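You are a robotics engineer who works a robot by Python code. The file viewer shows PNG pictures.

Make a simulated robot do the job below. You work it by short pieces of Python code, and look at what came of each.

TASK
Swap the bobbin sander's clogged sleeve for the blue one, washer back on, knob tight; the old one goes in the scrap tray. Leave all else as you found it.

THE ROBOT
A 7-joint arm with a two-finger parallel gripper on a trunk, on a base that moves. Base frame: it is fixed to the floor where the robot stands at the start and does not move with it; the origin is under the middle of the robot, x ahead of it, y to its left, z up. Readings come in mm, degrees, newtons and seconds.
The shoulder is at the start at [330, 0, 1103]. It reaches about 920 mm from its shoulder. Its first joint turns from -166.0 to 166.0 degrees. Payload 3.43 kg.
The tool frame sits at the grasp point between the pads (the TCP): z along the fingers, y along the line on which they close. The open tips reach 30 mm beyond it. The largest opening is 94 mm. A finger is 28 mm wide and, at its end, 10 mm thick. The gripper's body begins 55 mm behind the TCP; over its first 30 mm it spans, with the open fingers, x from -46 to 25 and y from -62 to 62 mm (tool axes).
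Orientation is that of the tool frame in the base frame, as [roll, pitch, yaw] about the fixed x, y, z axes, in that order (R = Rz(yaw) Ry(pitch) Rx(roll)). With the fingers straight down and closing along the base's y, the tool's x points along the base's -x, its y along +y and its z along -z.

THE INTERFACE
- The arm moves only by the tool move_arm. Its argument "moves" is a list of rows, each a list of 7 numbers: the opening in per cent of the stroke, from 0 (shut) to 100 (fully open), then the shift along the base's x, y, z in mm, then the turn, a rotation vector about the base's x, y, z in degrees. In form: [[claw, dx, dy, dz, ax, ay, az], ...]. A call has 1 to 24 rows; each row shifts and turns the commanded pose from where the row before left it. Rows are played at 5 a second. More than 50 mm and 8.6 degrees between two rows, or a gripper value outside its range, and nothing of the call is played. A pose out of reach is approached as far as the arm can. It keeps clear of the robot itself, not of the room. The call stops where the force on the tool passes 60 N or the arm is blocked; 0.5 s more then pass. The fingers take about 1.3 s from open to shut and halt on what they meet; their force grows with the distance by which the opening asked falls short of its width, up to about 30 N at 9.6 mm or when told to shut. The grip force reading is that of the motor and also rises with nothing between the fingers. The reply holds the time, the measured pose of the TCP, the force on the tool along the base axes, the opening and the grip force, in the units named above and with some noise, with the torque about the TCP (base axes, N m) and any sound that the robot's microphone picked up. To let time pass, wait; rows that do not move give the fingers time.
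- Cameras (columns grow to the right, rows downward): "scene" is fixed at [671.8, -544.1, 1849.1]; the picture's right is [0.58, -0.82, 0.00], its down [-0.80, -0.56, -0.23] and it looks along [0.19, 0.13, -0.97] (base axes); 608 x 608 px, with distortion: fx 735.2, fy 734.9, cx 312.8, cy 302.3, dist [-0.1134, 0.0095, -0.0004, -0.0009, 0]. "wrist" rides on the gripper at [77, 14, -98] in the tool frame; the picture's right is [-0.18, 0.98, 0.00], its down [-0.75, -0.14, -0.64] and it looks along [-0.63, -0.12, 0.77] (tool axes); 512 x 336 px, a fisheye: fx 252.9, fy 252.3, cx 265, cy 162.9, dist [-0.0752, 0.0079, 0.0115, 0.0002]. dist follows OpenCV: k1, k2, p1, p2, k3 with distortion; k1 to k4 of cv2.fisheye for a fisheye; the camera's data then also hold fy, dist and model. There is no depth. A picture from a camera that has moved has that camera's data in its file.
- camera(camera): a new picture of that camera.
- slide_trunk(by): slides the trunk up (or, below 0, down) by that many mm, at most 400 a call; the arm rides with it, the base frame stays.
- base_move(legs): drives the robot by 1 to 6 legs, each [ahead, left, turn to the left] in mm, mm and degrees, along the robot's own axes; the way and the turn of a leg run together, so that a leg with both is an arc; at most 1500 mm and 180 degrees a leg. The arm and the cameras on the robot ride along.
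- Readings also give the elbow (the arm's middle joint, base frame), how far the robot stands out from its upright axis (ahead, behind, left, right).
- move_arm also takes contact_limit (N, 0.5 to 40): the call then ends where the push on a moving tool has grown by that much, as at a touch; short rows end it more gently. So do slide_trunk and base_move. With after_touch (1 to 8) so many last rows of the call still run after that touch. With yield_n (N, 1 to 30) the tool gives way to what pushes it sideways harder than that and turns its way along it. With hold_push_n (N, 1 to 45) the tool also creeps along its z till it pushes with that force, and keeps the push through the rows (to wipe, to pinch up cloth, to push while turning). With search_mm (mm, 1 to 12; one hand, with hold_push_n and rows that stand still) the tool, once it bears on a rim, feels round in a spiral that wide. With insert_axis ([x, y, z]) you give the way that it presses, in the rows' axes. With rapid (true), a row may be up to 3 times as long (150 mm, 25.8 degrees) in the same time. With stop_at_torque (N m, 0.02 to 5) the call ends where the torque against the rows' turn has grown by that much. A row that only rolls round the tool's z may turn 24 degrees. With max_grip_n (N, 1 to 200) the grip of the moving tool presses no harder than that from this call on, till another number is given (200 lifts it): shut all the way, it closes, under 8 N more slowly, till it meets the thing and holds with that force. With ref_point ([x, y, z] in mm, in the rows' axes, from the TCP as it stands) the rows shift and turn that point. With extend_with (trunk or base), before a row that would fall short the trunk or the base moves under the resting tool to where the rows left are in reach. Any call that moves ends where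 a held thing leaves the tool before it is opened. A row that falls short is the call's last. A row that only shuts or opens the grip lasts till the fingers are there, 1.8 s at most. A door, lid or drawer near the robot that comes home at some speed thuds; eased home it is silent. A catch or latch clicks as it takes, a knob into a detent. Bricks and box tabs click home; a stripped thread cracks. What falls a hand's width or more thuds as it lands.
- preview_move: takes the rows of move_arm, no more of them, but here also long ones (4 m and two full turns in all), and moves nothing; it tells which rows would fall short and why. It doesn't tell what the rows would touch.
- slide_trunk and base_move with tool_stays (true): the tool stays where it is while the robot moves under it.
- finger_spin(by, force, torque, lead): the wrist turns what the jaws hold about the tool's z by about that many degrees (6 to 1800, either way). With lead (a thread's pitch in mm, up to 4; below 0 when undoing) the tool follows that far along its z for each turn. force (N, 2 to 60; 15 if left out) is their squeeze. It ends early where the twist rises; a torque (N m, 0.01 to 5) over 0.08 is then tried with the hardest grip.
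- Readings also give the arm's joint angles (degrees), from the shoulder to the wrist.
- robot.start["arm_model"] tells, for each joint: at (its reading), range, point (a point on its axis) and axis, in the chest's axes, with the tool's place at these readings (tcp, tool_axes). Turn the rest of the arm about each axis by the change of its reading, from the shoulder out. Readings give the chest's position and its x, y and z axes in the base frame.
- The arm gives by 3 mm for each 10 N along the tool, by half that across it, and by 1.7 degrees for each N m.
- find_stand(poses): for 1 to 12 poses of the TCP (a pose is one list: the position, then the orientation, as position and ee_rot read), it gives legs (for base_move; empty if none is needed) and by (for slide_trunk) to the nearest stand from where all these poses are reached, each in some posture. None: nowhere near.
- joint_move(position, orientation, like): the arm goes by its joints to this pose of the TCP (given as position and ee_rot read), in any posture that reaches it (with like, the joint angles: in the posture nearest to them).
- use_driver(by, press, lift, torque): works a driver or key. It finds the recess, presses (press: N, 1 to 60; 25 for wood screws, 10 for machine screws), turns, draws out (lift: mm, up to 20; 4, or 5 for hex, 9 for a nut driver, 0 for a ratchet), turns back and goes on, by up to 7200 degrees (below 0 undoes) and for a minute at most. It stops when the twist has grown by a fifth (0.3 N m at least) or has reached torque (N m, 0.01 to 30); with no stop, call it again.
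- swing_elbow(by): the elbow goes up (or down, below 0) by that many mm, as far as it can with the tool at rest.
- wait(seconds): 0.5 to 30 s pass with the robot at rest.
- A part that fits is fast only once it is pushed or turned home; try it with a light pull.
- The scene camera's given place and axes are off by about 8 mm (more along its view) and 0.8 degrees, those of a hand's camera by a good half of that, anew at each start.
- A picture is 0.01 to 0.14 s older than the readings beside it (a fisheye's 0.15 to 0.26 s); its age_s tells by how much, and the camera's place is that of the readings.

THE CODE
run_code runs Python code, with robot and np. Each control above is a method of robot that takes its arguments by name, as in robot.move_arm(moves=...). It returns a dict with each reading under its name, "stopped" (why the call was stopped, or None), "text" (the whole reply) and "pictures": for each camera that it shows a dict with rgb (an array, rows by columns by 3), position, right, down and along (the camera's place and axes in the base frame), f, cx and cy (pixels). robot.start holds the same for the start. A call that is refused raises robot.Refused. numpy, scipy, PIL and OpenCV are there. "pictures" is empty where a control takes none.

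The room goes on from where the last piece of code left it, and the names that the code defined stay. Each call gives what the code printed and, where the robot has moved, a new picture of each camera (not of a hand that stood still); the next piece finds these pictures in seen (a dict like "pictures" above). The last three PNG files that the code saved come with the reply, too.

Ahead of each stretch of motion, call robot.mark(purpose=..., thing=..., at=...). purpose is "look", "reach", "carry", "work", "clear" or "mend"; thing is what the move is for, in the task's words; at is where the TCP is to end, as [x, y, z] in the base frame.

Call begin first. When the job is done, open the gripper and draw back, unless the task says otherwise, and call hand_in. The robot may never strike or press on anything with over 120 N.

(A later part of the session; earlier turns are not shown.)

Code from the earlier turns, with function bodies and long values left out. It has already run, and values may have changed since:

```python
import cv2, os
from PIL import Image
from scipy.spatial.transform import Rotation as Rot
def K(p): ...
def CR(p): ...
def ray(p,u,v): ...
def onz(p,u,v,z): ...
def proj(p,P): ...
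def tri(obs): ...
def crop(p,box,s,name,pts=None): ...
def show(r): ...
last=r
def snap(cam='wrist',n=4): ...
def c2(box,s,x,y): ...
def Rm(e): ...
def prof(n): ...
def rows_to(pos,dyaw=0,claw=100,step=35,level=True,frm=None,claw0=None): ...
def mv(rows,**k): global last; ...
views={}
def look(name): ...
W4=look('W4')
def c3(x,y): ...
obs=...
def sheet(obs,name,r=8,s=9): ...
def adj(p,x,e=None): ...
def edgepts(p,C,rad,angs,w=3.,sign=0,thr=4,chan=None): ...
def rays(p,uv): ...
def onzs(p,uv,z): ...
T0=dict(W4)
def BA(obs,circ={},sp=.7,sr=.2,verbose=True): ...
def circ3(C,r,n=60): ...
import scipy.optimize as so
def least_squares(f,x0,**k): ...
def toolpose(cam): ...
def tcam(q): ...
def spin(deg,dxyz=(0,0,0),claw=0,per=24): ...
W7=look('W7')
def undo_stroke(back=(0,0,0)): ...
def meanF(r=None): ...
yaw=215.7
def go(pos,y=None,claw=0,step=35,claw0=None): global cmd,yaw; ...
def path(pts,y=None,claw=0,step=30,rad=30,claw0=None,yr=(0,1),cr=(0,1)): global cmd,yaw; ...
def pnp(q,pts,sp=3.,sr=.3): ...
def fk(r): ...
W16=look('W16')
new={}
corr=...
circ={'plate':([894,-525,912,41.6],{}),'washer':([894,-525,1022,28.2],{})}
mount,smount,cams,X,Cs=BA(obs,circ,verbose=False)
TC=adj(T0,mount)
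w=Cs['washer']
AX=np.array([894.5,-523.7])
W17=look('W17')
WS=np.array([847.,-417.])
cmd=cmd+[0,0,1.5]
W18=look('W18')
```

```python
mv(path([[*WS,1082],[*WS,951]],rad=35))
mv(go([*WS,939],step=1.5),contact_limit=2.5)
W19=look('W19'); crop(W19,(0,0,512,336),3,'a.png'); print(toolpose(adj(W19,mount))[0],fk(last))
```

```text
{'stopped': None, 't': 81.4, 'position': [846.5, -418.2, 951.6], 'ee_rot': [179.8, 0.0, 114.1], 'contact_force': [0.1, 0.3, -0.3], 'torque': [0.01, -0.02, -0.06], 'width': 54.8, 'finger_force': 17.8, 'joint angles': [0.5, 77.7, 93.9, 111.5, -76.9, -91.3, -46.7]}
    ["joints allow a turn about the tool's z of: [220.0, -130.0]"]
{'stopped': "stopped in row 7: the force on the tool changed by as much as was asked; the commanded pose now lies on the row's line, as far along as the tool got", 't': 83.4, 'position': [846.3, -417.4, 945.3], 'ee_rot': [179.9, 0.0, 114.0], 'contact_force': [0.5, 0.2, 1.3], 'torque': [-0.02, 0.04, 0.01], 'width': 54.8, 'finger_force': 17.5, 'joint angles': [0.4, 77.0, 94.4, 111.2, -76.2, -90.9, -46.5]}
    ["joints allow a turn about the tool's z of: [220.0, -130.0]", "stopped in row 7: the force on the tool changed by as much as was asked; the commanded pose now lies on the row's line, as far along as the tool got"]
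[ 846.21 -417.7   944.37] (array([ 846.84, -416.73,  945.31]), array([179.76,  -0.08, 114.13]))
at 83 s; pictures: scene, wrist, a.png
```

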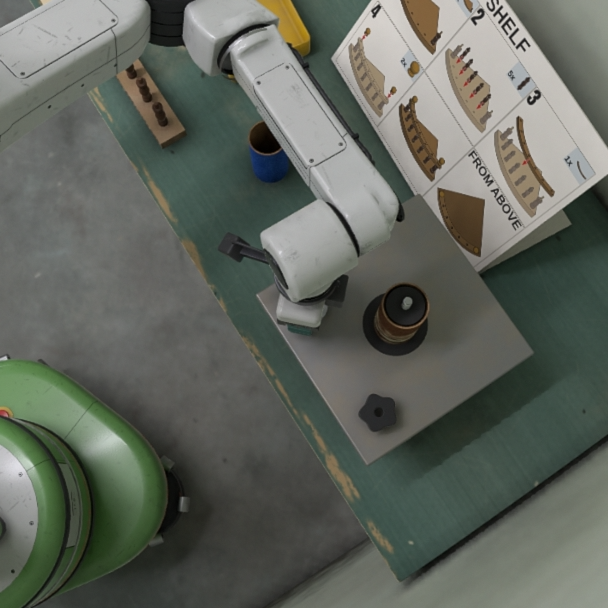

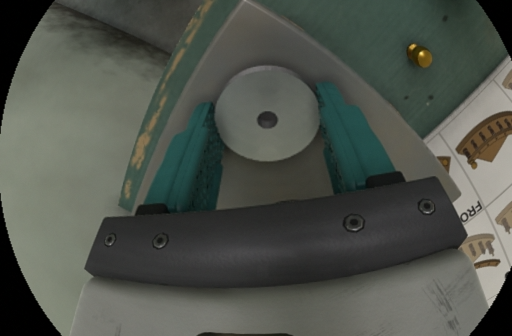

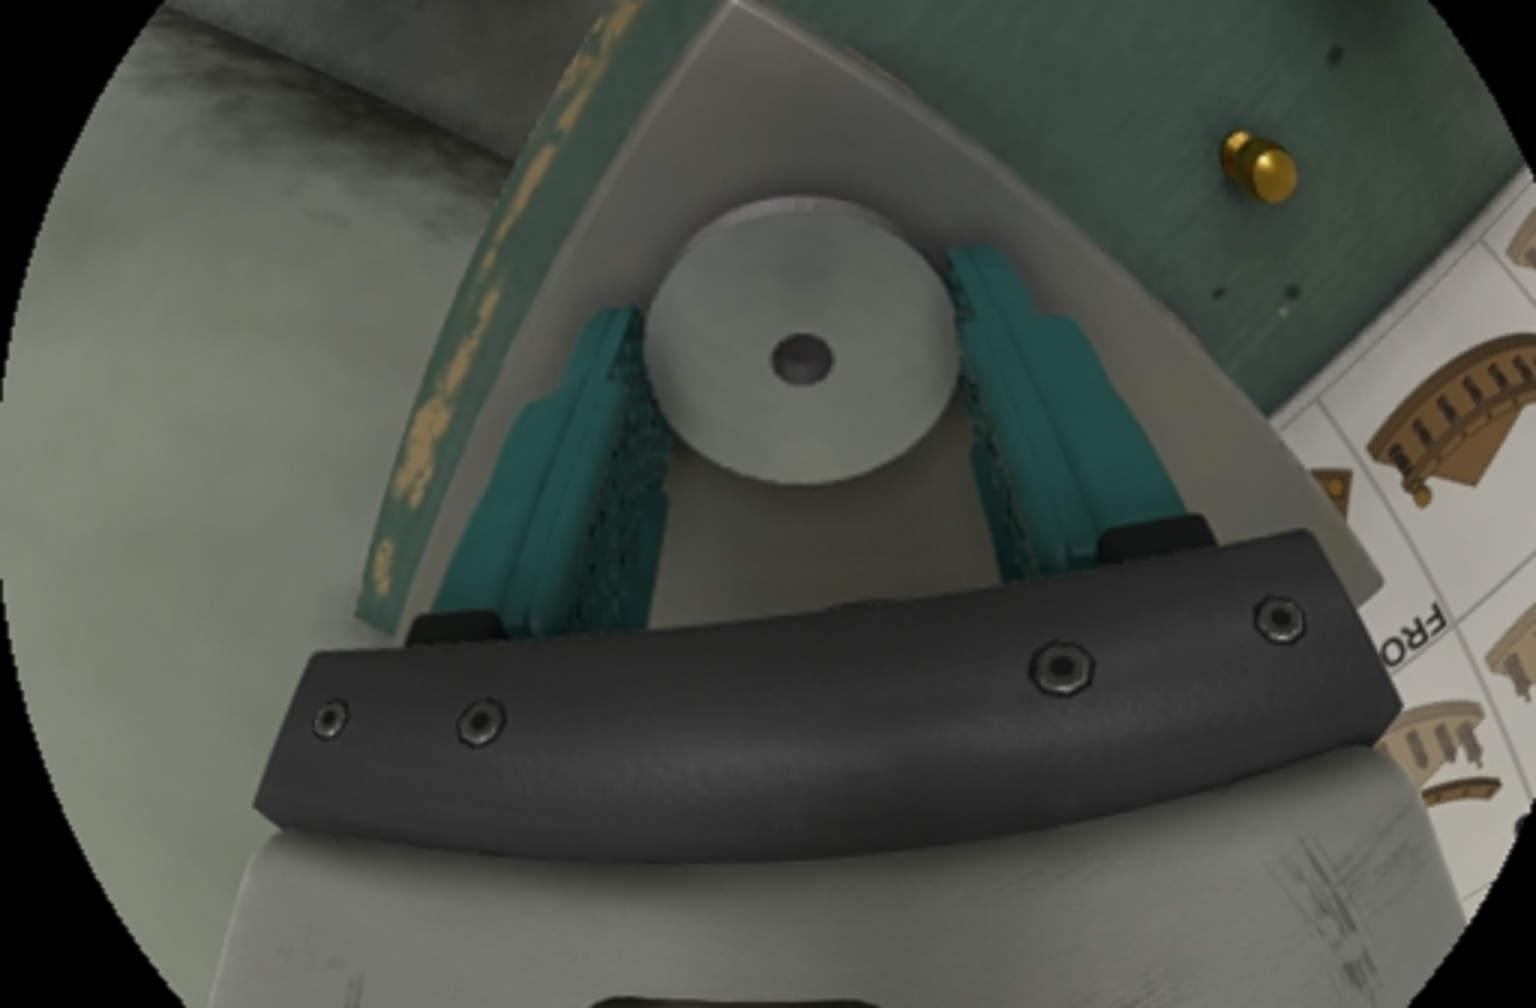

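```python
cmd=np.array([*WS,944.3]); WSET=cmd.copy()
robot.mark(purpose='clear',thing='washer',at=[847,-417,1000])
mv([[76,0,0,0,0,0,0]])
W20=look('W20')
robot.mark(purpose='reach',thing='clogged sleeve',at=[894,-524,1008])
mv(path([[*WS,1095],[*AX,1095],[*AX,1008]],y=150,claw=76,rad=35,yr=(.25,.8)))
W21=look('W21'); crop(W21,(130,0,400,230),5,'a.png',proj(TC,np.r_[circ3([0,0,-5.5],27),circ3([0,0,-5.5],25)]))
```

```text
{'stopped': None, 't': 84.1, 'position': [846.1, -417.9, 945.3], 'ee_rot': [179.9, 0.0, 114.0], 'contact_force': [1.8, 0.2, 0.7], 'torque': [0.01, 0.0, 0.02], 'width': 71.6, 'finger_force': 0.1, 'joint angles': [0.5, 76.9, 94.4, 111.2, -76.2, -90.9, -46.5]}
    ['mean force: [0.0, 0.32, 1.04]', "joints allow a turn about the tool's z of: [220.0, -130.0]"]
{'stopped': None, 't': 87.2, 'position': [891.8, -524.7, 1008.2], 'ee_rot': [179.8, 0.1, 150.1], 'contact_force': [1.0, -0.7, -0.3], 'torque': [0.03, 0.0, -0.02], 'width': 71.7, 'finger_force': 0.1, 'joint angles': [13.7, 85.3, 89.1, 88.1, -85.1, -90.8, -72.2]}
    ["joints allow a turn about the tool's z of: [240.0, -100.0]"]
at 87 s; pictures: scene, wrist, a.png
```

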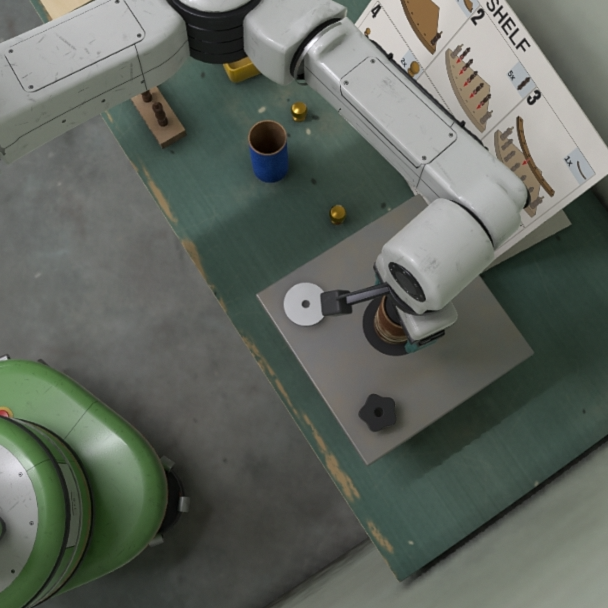

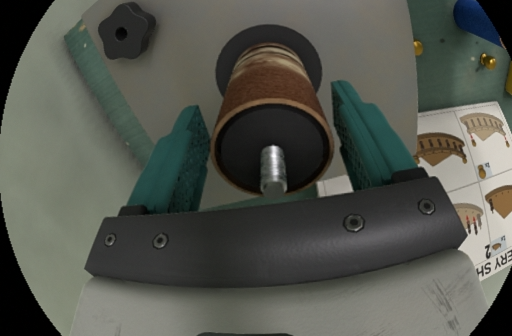

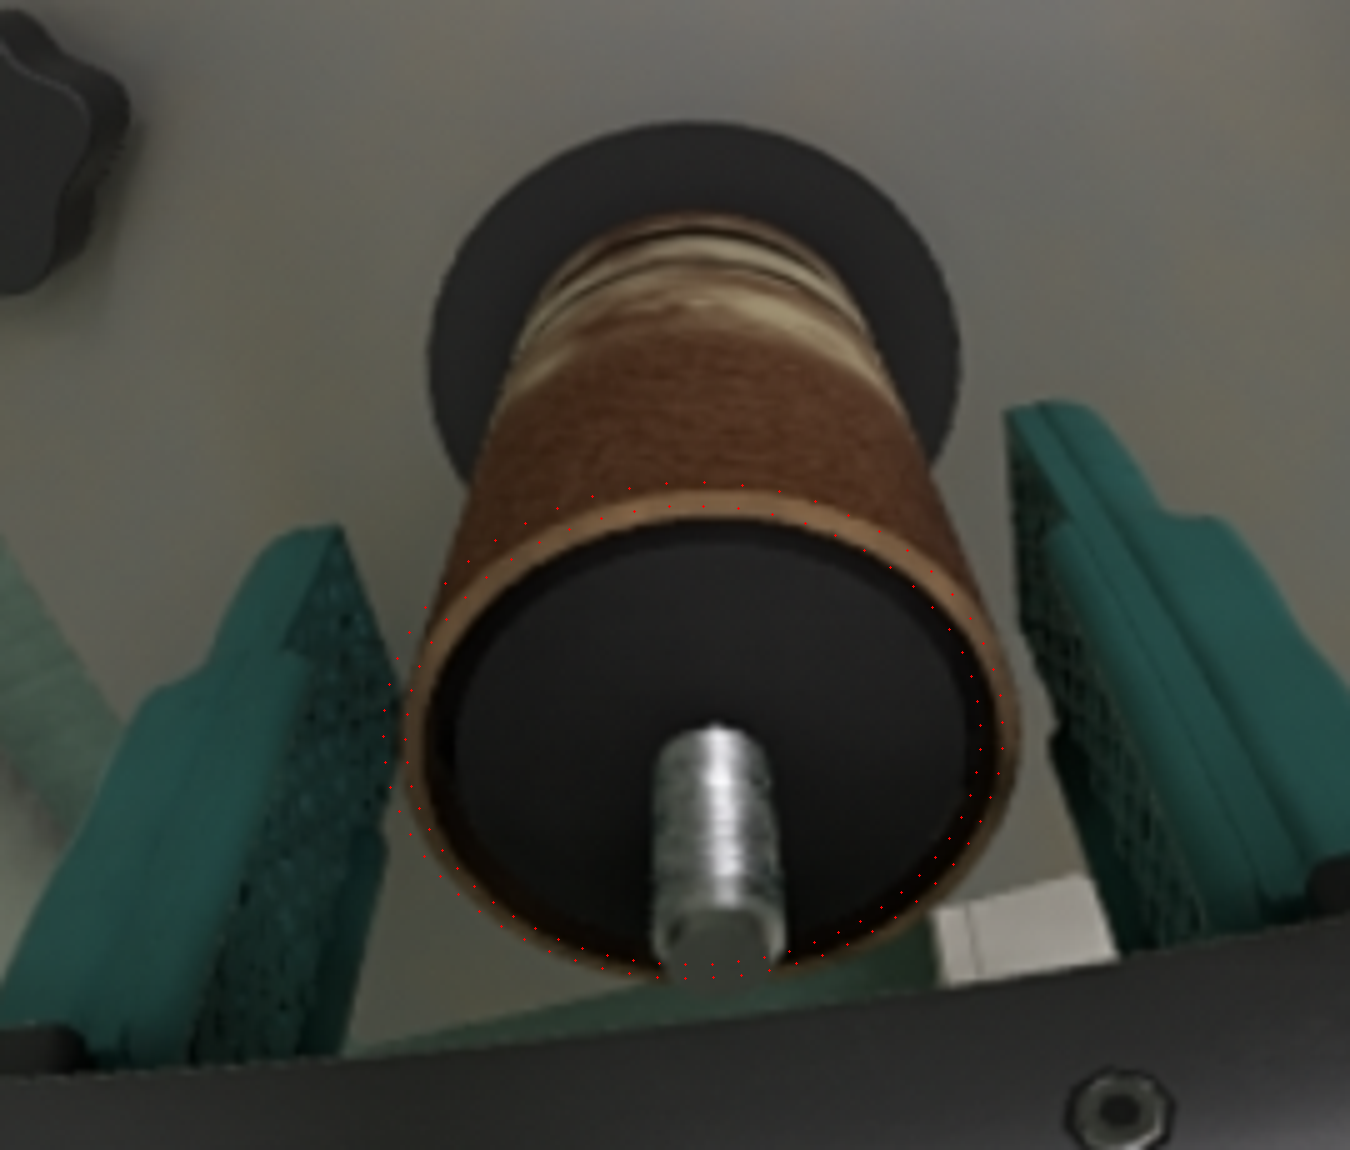

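```python
def fitc(cam,C0,r,angs,sign=0,free='xy',w=4,thr=3,chan=None,it=3):
    C=np.array([*C0,r],float); idx=['xyzr'.index(c) for c in free]
    for k in range(it):
        uv=edgepts(cam,C[:3],C[3],angs,w=w if k==0 else 2,sign=sign,thr=thr,chan=chan)
        def f(x):
            D=C.copy();D[idx]=x; return np.linalg.norm(onzs(cam,uv,D[2])[:,:2]-D[:2],axis=1)-D[3]
        s=so.least_squares(f,C[idx],loss='soft_l1',f_scale=.3); C[idx]=s.x
    print('circle',C,'n',len(uv),'rms %.2f'%np.sqrt(np.mean(s.fun**2))); return C
def t2b(v,y=None): return Rm([180,0,yaw if y is None else y]).apply(v)
t=tcam(W21)
Co=fitc(t,[-.6,1.6,-5.5],27,np.arange(-100,101,8),sign=-1,free='xyr',w=2)
Ci=fitc(t,[-.6,1.6,-5.5],25,np.arange(-150,151,8),sign=1,free='xyr',w=2)
Cp=fitc(t,[-.6,1.6,94.6],41.6,np.arange(-110,111,8),sign=1,free='xyz')
d=t2b([Ci[0],Ci[1],0]); print(d)
```

```text
circle [-0.65  1.45 -5.5  26.73] n 19 rms 0.19
circle [-1.41  1.35 -5.5  25.28] n 38 rms 0.07
circle [-0.94  1.28 93.51 41.6 ] n 28 rms 0.32
[1.9  0.46 0.  ]
at 87 s; pictures: none, as the robot has not moved
```

```python
mv([[64,1.6,.6,0,0,0,0],[0]*7]); cmd=np.array([*AX,1007.3])
W22=look('W22')
robot.mark(purpose='work',thing='clogged sleeve',at=[894,-524,1145])
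mv(go([*AX,1027],step=5),contact_limit=20)
W23=look('W23'); crop(W23,(130,0,400,230),5,'a.png',proj(TC,np.r_[circ3([0,0,-6.2],27),circ3([0,0,-6.2],25)]))
```

```text
{'stopped': None, 't': 88.5, 'position': [895.0, -524.4, 1008.7], 'ee_rot': [179.9, 0.1, 150.1], 'contact_force': [-0.6, 0.6, 1.7], 'torque': [0.0, 0.02, -0.02], 'width': 53.5, 'finger_force': 16.9, 'joint angles': [13.4, 85.3, 89.1, 88.0, -85.1, -90.9, -71.8]}
    ["joints allow a turn about the tool's z of: [240.0, -100.0]"]
{'stopped': None, 't': 90.2, 'position': [894.3, -524.7, 1026.3], 'ee_rot': [179.8, 0.0, 150.1], 'contact_force': [-0.7, -0.3, -3.9], 'torque': [0.05, 0.01, 0.02], 'width': 52.5, 'finger_force': 17.3, 'joint angles': [13.5, 87.1, 88.4, 88.0, -86.9, -91.6, -71.9]}
    ["joints allow a turn about the tool's z of: [240.0, -100.0]"]
at 90 s; pictures: scene, wrist, a.png
```

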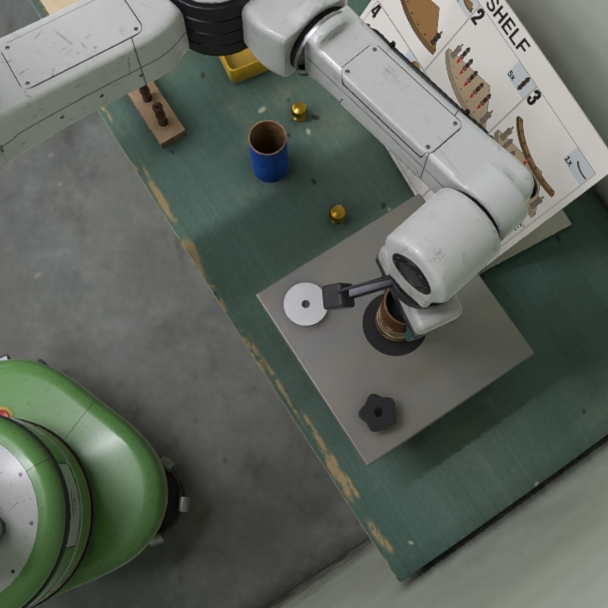

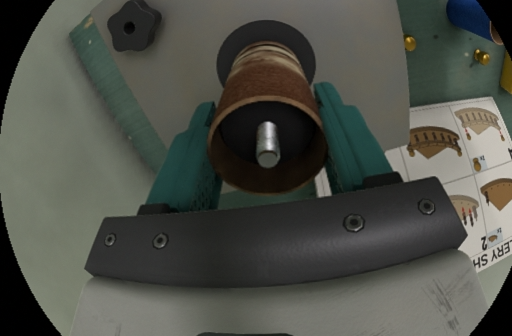

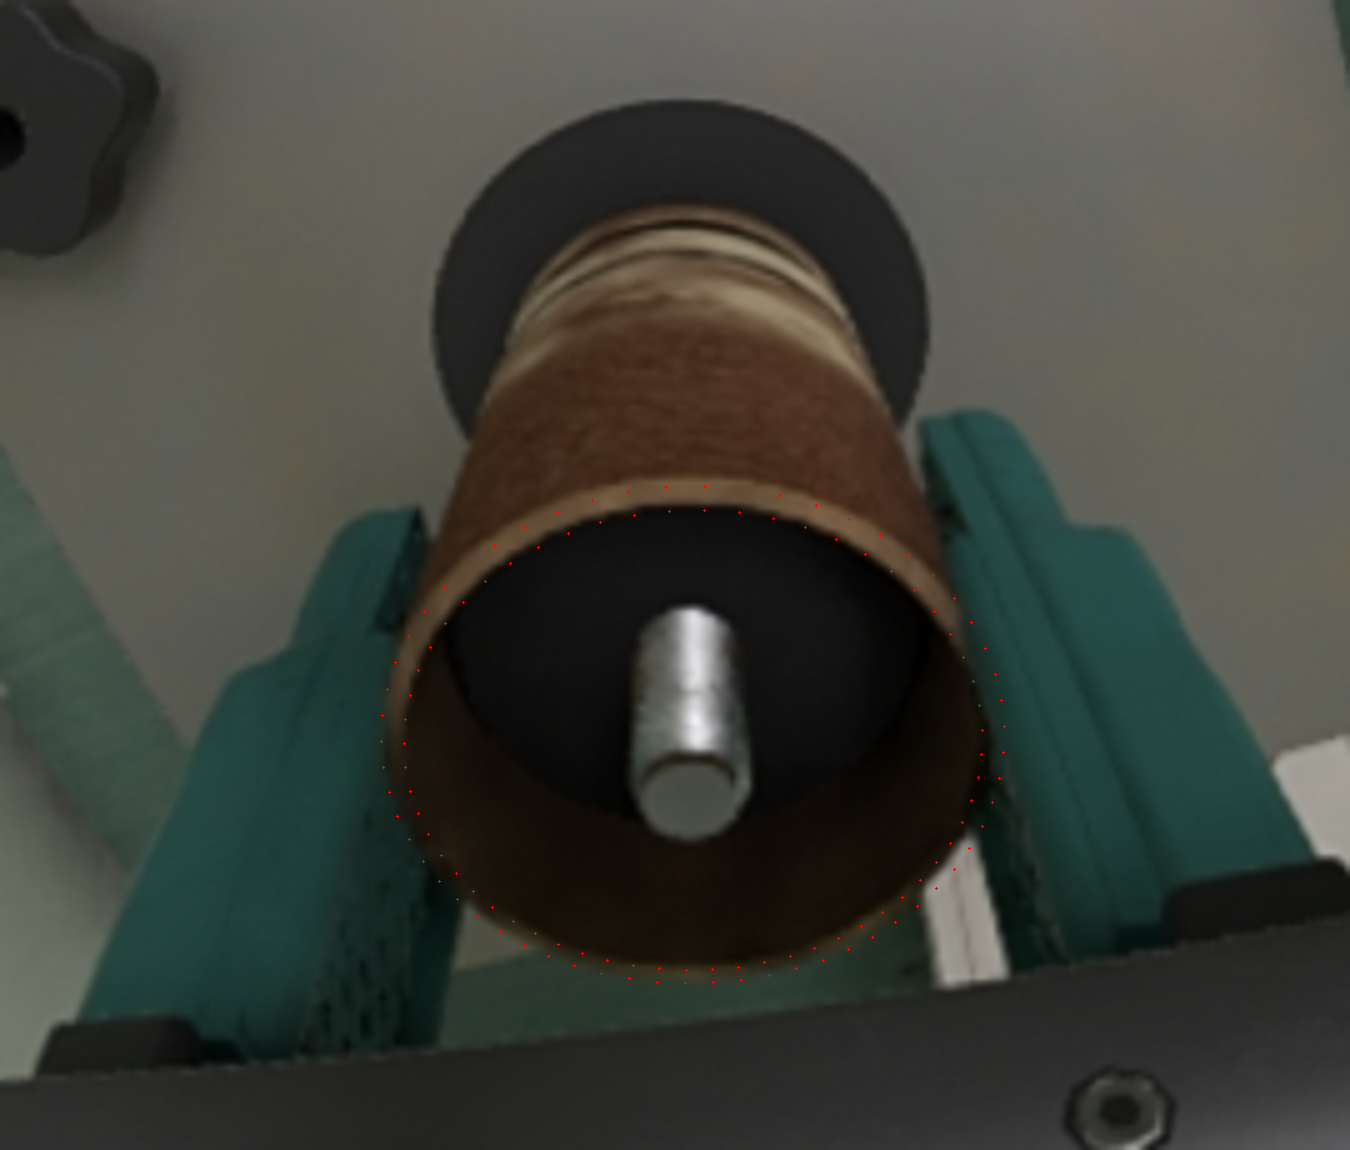

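```python
mv(go([*AX,1145],step=12))
W24=look('W24'); crop(W24,(130,0,400,230),5,'a.png',proj(TC,np.r_[circ3([0,0,-5.2],27),circ3([0,0,94.8],27)]))
cS=cams['S']
trayS=[c2((180,0),5,262,357),c2((180,0),5,657,195)]
trayW=[c3(218,413),c3(140,272),c3(53,358),c3(133,472)]
for a,w in zip(trayS,trayW): print(tri([(cS,*a),(cams['W4'],*w)]))
zt=tri([(cS,*trayS[0]),(cams['W4'],*trayW[0])])[0][2]
TR=np.array([onz(cams['W4'],*w,zt) for w in trayW]); print(TR,TR.mean(0))
print('blue',tri([(cS,*c2((180,0),5,438,689)),(cams['W4'],*c3(296,403))]))
print('sheet top',tri([(cS,607,160),(cams['W4'],0,0)]) if 0 else '')
crop(W4,(0,60,150,170),8,'b.png',trayW)
```

```text
{'stopped': None, 't': 92.8, 'position': [895.2, -524.8, 1147.8], 'ee_rot': [179.9, 0.1, 150.1], 'contact_force': [-0.5, -0.1, 0.1], 'torque': [0.0, -0.01, 0.02], 'width': 52.5, 'finger_force': 16.9, 'joint angles': [14.5, 96.5, 79.9, 85.1, -95.6, -100.7, -71.1]}
    ["joints allow a turn about the tool's z of: [240.0, -100.0]"]
(array([1099.15,  -94.51,  817.66]), [array([-0.4,  0.7]), array([-0.4, -0.1])])
(array([1220.68, -155.49,  807.9 ]), [array([-1.5,  1.5]), array([-1. , -0.6])])
[[1097.88  -95.1   817.66]
 [1209.75 -166.93  817.66]
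 [1309.66    1.62  817.66]
 [1183.65   64.76  817.66]] [1200.23  -48.92  817.66]
blue (array([1019.76, -225.95,  875.99]), [array([-0.1,  0.2]), array([-0.2, -0. ])])
sheet top
at 93 s; pictures: scene, wrist, a.png, b.png
```

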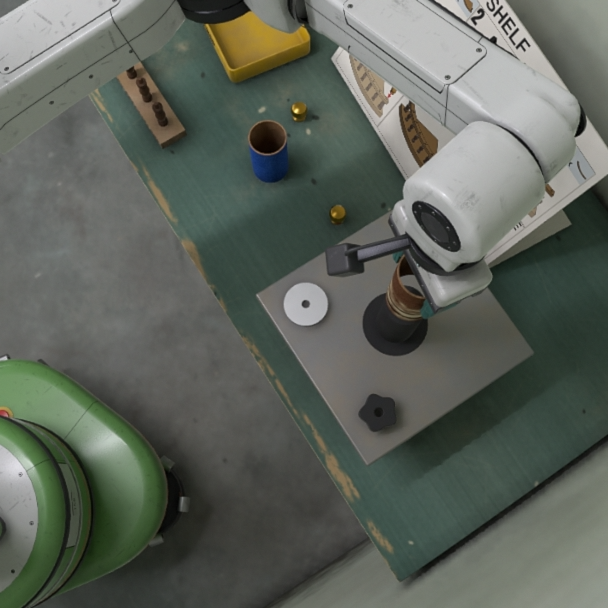

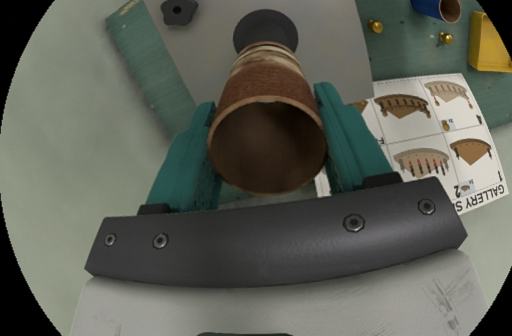

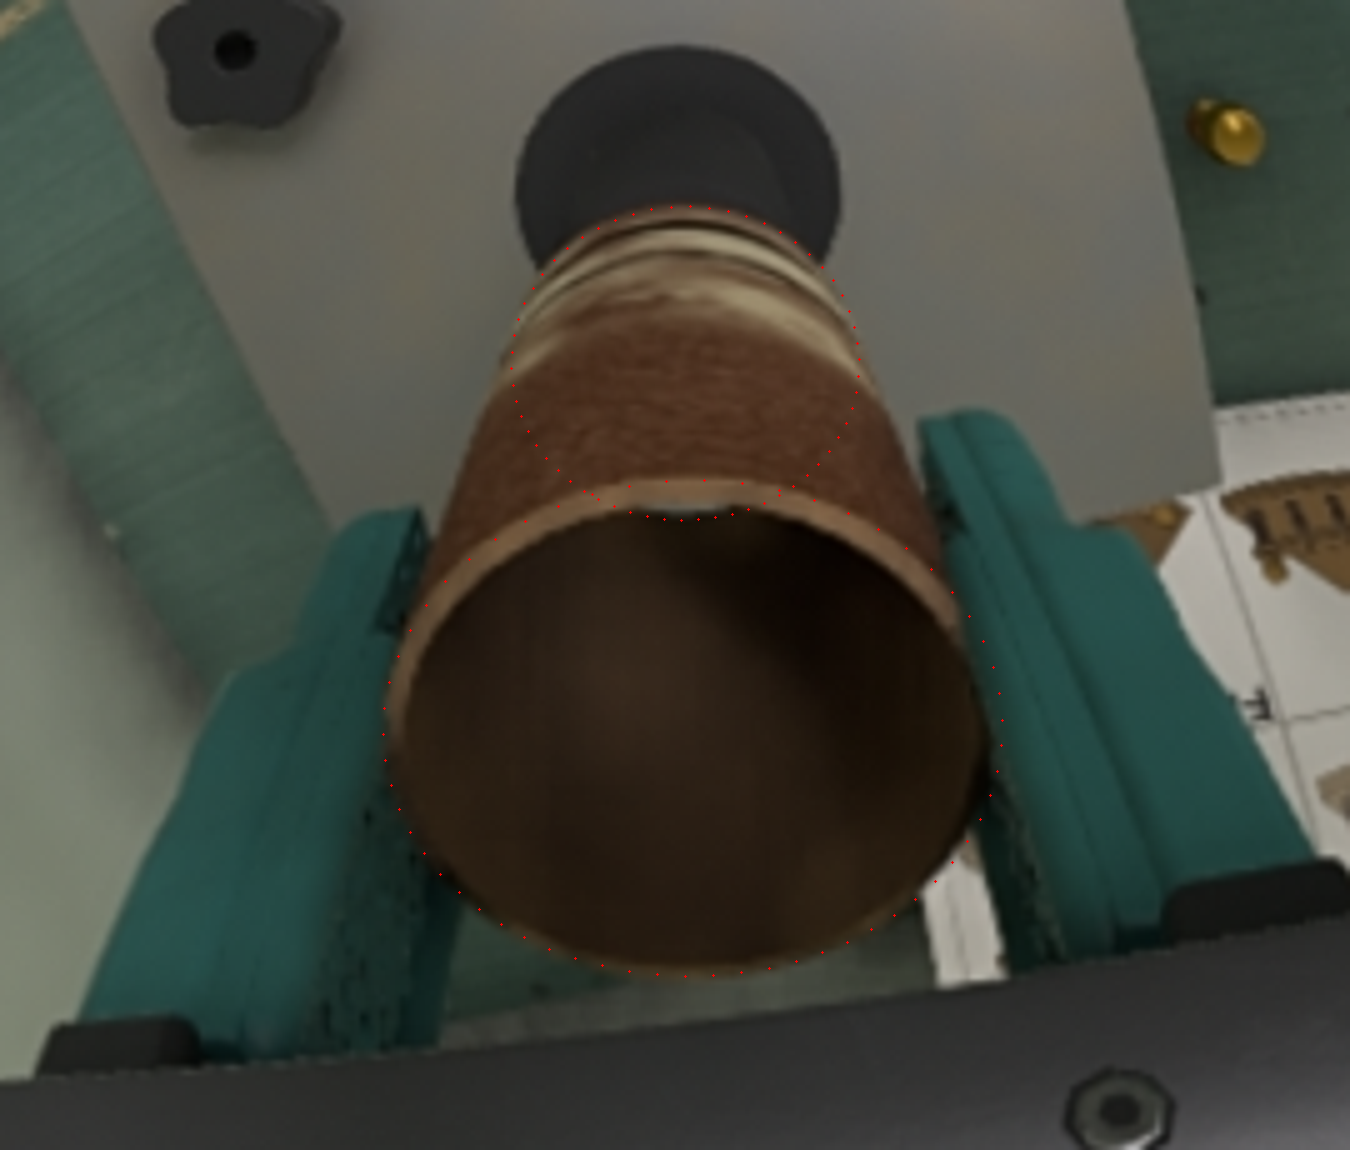

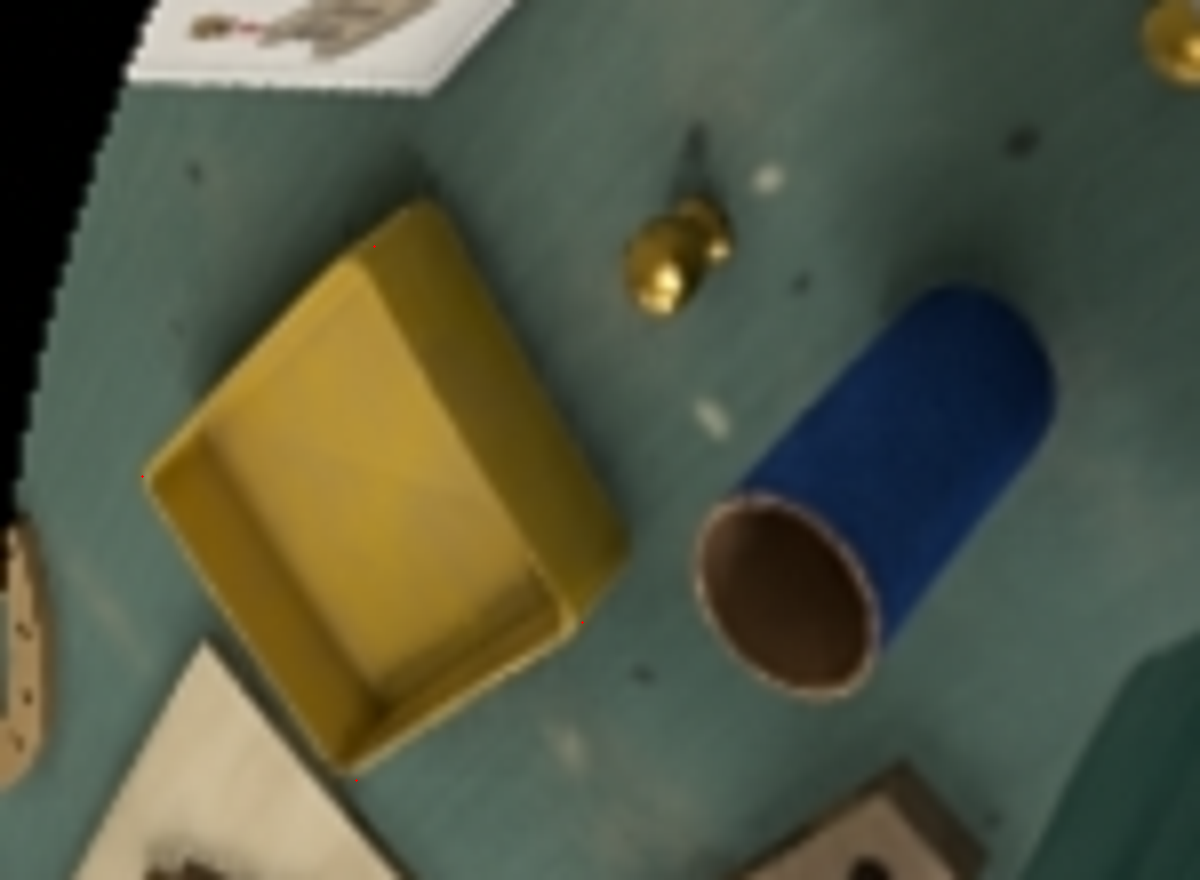

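```python
TP=np.array([1198.,-52.])
robot.mark(purpose='carry',thing='clogged sleeve',at=[1198,-52,876])
mv(path([[925,-460,1148],[1085,-165,1045]],rad=40,step=35))
W25=look('W25'); crop(W25,(0,0,512,336),3,'a.png',proj(adj(W25,mount),TR)); print(last['elbow'])
```

```text
{'stopped': None, 't': 96.2, 'position': [1086.6, -165.9, 1045.7], 'ee_rot': [179.9, 0.1, 150.1], 'contact_force': [-0.3, 0.3, 0.2], 'torque': [-0.05, 0.02, 0.01], 'width': 52.5, 'finger_force': 17.1, 'joint angles': [-41.1, 88.8, 87.0, 100.3, -89.2, -93.1, -29.6]}
    ["joints allow a turn about the tool's z of: [200.0, -140.0]"]
[941.8, 130.8, 1234.4]
at 96 s; pictures: scene, wrist, a.png
```

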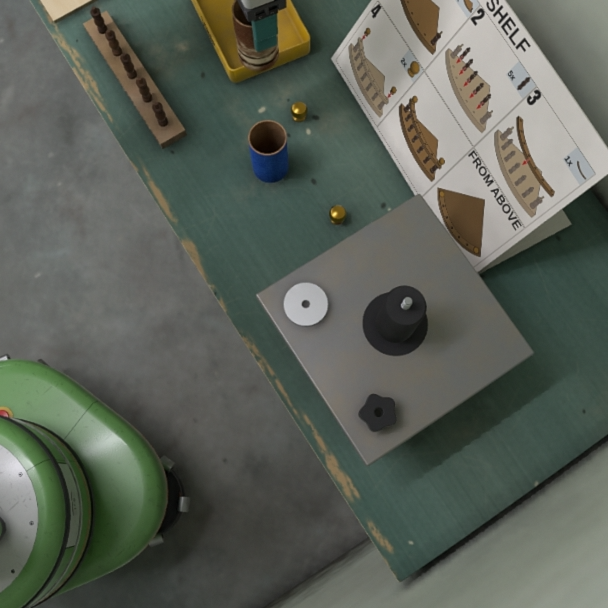

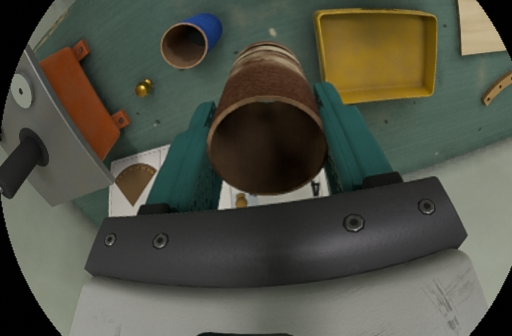

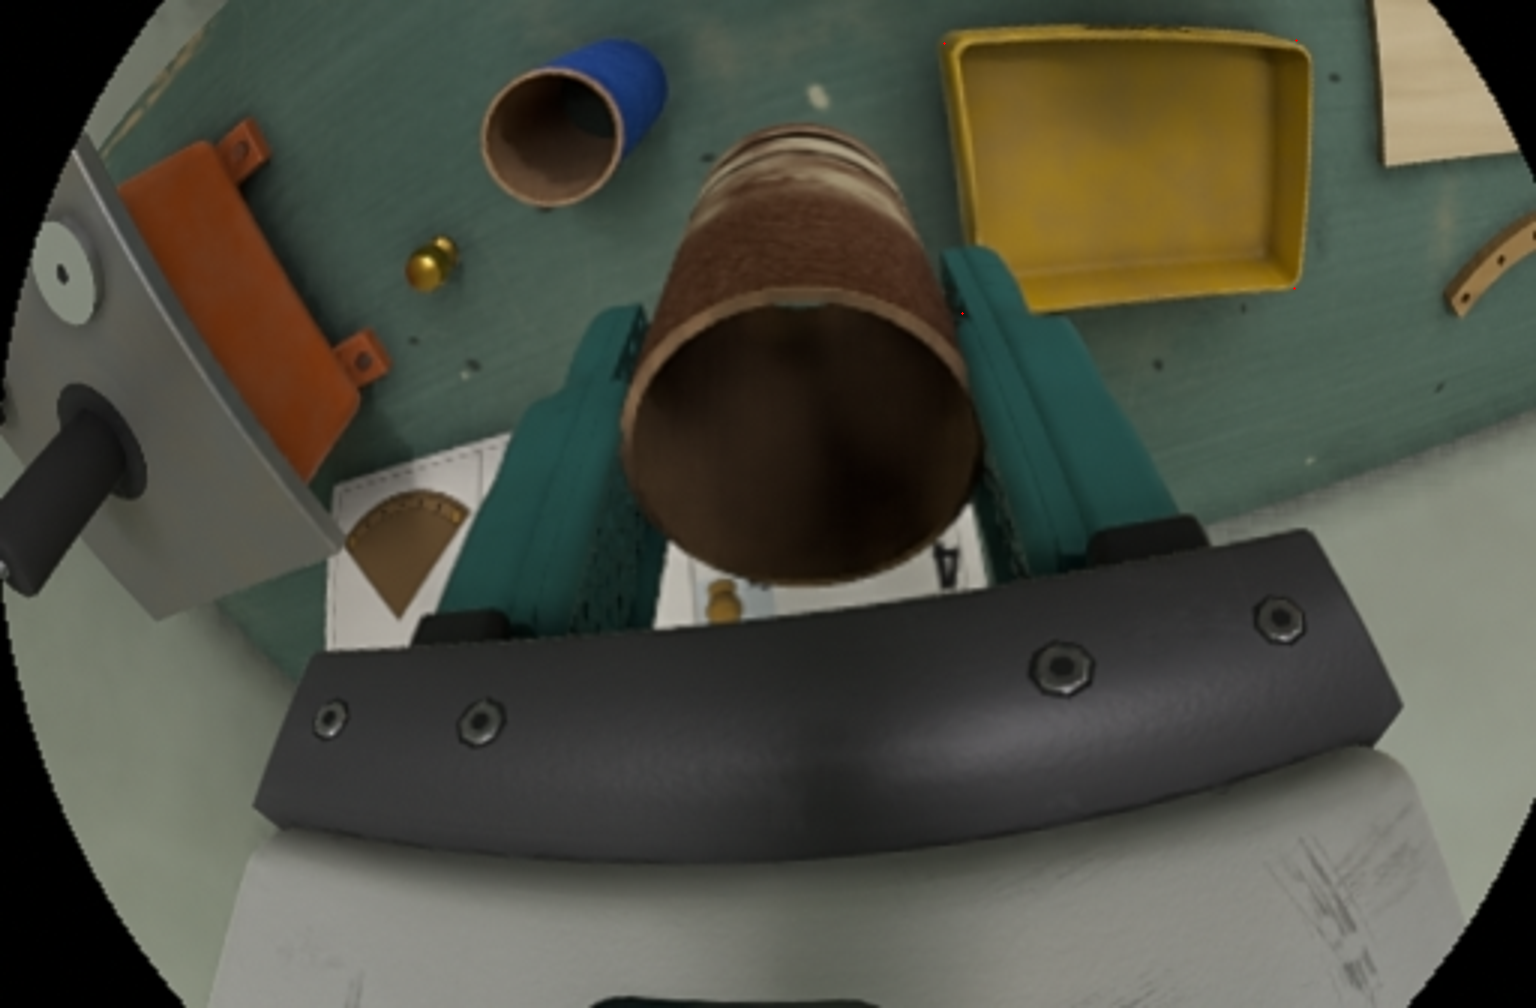

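```python
def rect(cam,O,U,V,nu,nv):
    g=np.array([O+U*i/nu+V*j/nv for j in range(nv) for i in range(nu)]); uv=proj(cam,g).reshape(nv,nu,2).astype(np.float32)
    return cv2.remap(cam['rgb'],uv[...,0],uv[...,1],cv2.INTER_CUBIC)
S2=snap('scene',8); cS2=adj(S2,smount)
Image.fromarray(np.vstack([rect(c,TR[3]+[0,0,25],TR[0]-TR[3],np.array([0,0,-90]),560,150) for c in (adj(W25,mount),cS2)])).save('b.png')
mv(path([[*TP,975],[*TP,885]],rad=40,step=30))
mv(go([*TP,868],step=1.8),contact_limit=2.5)
W26=look('W26'); crop(W26,(0,0,512,336),3,'a.png'); print(toolpose(adj(W26,mount))[0],fk(last))
```

```text
{'stopped': None, 't': 98.8, 'position': [1200.9, -51.8, 885.2], 'ee_rot': [179.8, 0.1, 150.1], 'contact_force': [0.0, -0.8, -0.7], 'torque': [0.0, 0.0, -0.04], 'width': 52.5, 'finger_force': 17.5, 'joint angles': [-42.1, 76.3, 94.8, 69.4, -78.5, -80.7, 0.7]}
    ["joints allow a turn about the tool's z of: [170.0, -200.0]"]
{'stopped': "stopped in row 8: the force on the tool changed by as much as was asked; the commanded pose now lies on the row's line, as far along as the tool got", 't': 101.0, 'position': [1198.4, -52.6, 876.7], 'ee_rot': [179.9, 0.1, 150.1], 'contact_force': [-0.2, -0.7, 1.8], 'torque': [-0.01, 0.0, 0.03], 'width': 52.5, 'finger_force': 17.4, 'joint angles': [-42.2, 75.4, 95.0, 69.2, -77.8, -80.1, 0.9]}
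    ["joints allow a turn about the tool's z of: [170.0, -180.0]", "stopped in row 8: the force on the tool changed by as much as was asked; the commanded pose now lies on the row's line, as far along as the tool got"]
[1199.07  -51.75  876.03] (array([1197.97,  -51.03,  876.93]), array([179.85,   0.21, 150.05]))
at 101 s; pictures: scene, wrist, b.png, a.png
```

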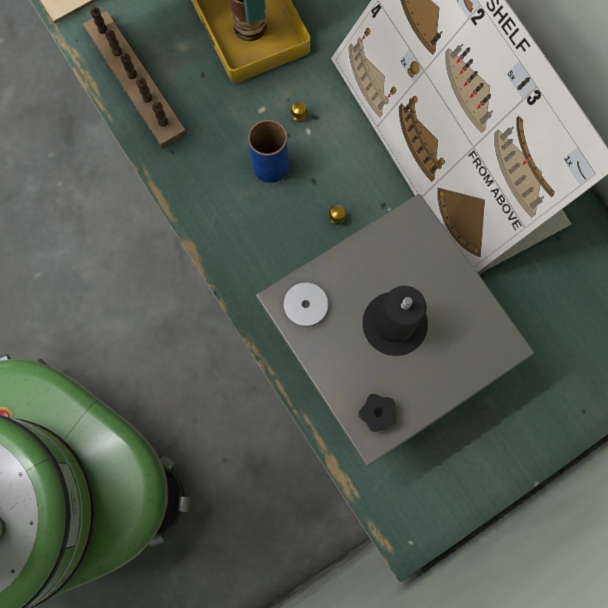

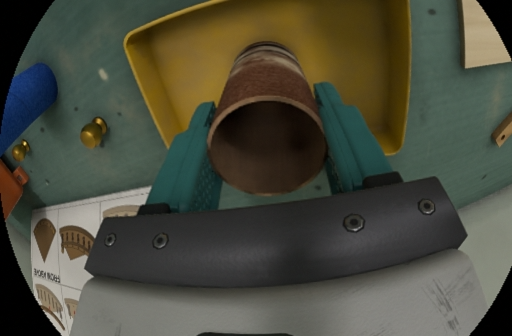

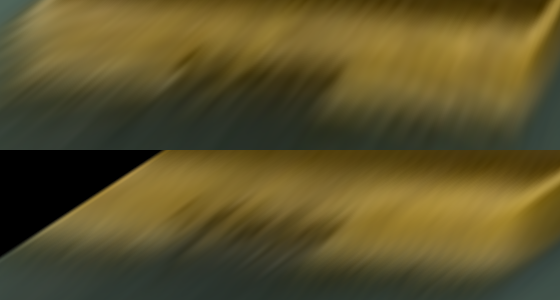

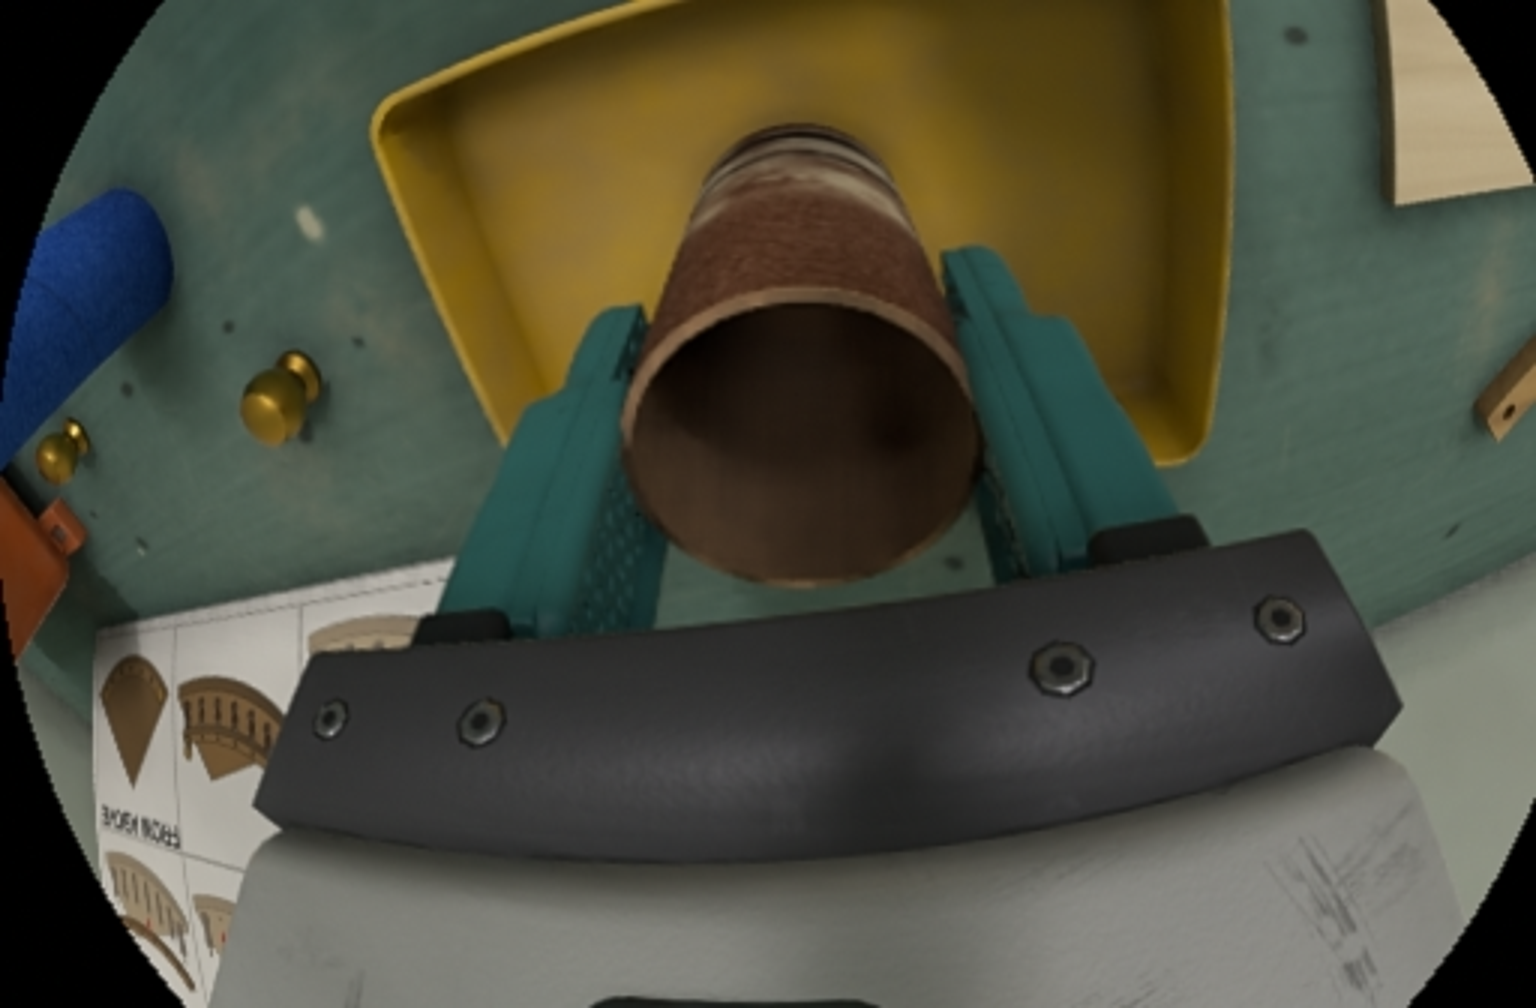

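```python
cmd=np.array([1198.5,-52,875.3]); BL=np.array([1019.8,-226.])
robot.mark(purpose='clear',thing='clogged sleeve',at=[1198,-52,945])
mv([[80,0,0,0,0,0,0]])
robot.mark(purpose='reach',thing='blue sleeve',at=[1020,-226,872])
mv(path([[*cmd[:2],952],[*BL,952],[*BL,920]],claw=80,rad=28))
W27=look('W27'); crop(W27,(0,0,512,336),3,'a.png',proj(TC,np.r_[circ3([0,0,42.5],27),circ3([0,0,142.5],27)]))
```

```text
{'stopped': None, 't': 101.7, 'position': [1197.8, -50.9, 876.1], 'ee_rot': [179.9, 0.1, 150.1], 'contact_force': [0.1, -0.2, -0.6], 'torque': [-0.01, 0.01, -0.03], 'width': 75.5, 'finger_force': 0.0, 'joint angles': [-42.2, 75.4, 95.0, 69.0, -77.8, -80.1, 1.0]}
    ['mean force: [-0.01, 0.0, 0.81]', "joints allow a turn about the tool's z of: [170.0, -180.0]"]
{'stopped': None, 't': 104.9, 'position': [1020.6, -225.7, 921.3], 'ee_rot': [179.8, 0.1, 150.1], 'contact_force': [0.3, -0.1, 0.4], 'torque': [-0.01, -0.01, 0.0], 'width': 75.5, 'finger_force': 0.0, 'joint angles': [-36.0, 76.1, 96.7, 107.5, -74.5, -88.0, -43.0]}
    ["joints allow a turn about the tool's z of: [210.0, -140.0]"]
at 105 s; pictures: scene, wrist, a.png
```

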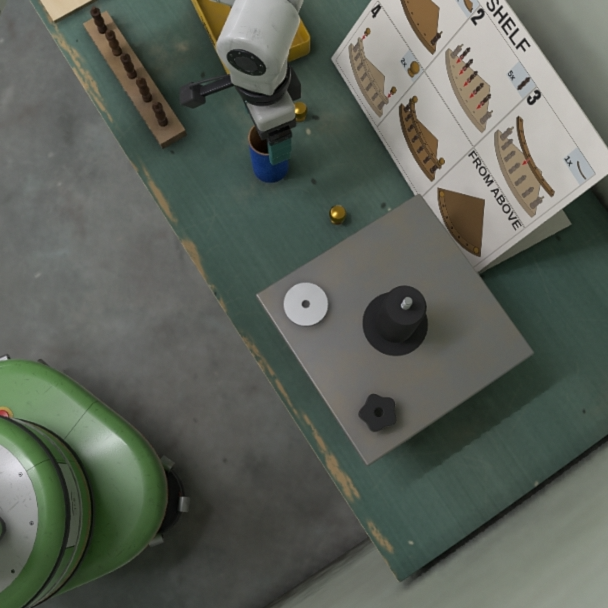

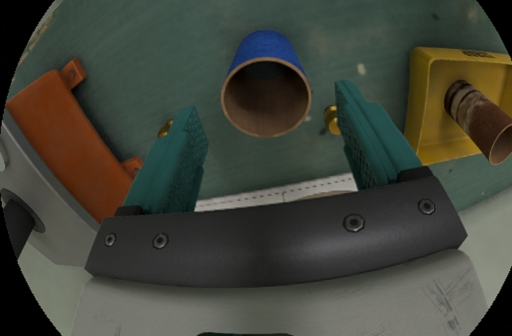

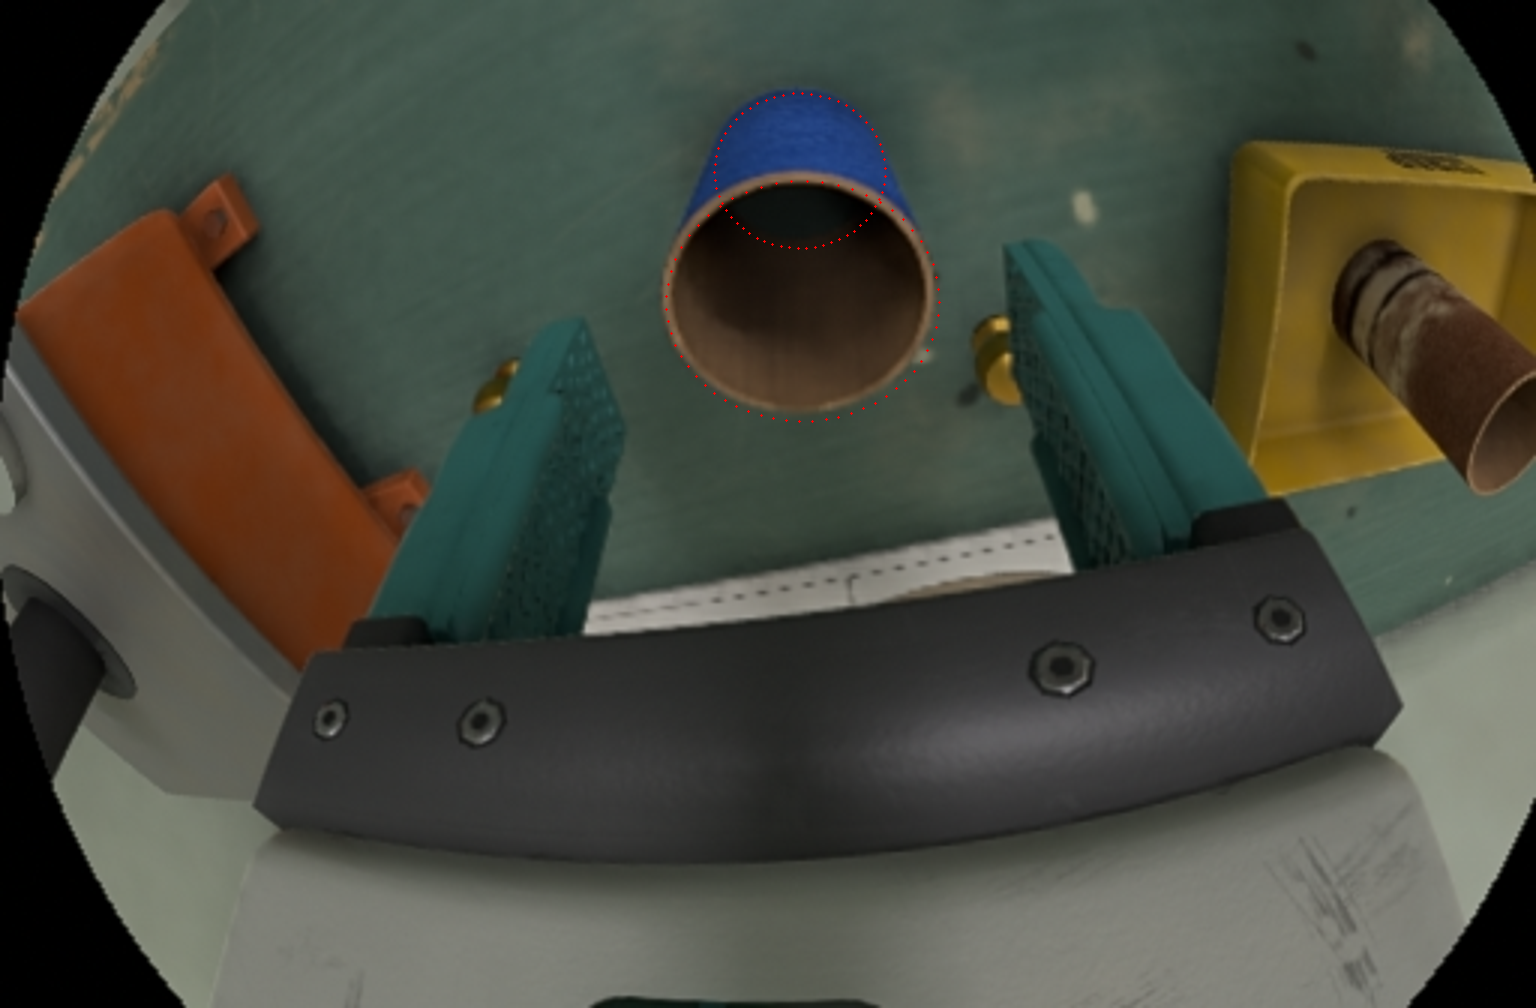

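```python
t=tcam(W27)
Ci=fitc(t,[1,-.5,43.5],25.2,np.arange(-130,131,8),sign=1,free='xyz',w=2.5)
Co=fitc(t,Ci[:3],27,np.arange(0,360,8),sign=-1,free='xyz',w=2,chan=[1,0,0])
Cb=fitc(t,[1,-.5,Co[2]+100],27,np.arange(-70,71,8),sign=-1,free='xy',w=2.5,chan=[0,0,1])
Image.fromarray(rect(adj(W27,mount),TR[3]+[0,0,15],TR[0]-TR[3],np.array([0,0,-70]),560,210)).save('b.png')
crop(W27,(200,15,330,145),8,'a.png',proj(TC,np.r_[circ3(Co,27),circ3(Cb,27)]))
t=tcam(W24); fitc(t,[0,0,-5.2],25.2,np.r_[np.arange(-90,-20,6),np.arange(20,70,6)],sign=1,free='xy',w=2.5)
```

```text
circle [ 1.29 -0.63 44.07 25.2 ] n 33 rms 0.09
circle [ 1.87 -0.53 43.22 27.  ] n 44 rms 0.14
circle [  0.6   -0.2  143.22  27.  ] n 18 rms 0.80
circle [-0.25 -0.24 -5.2  25.2 ] n 18 rms 0.15
at 105 s; pictures: b.png, a.png
```

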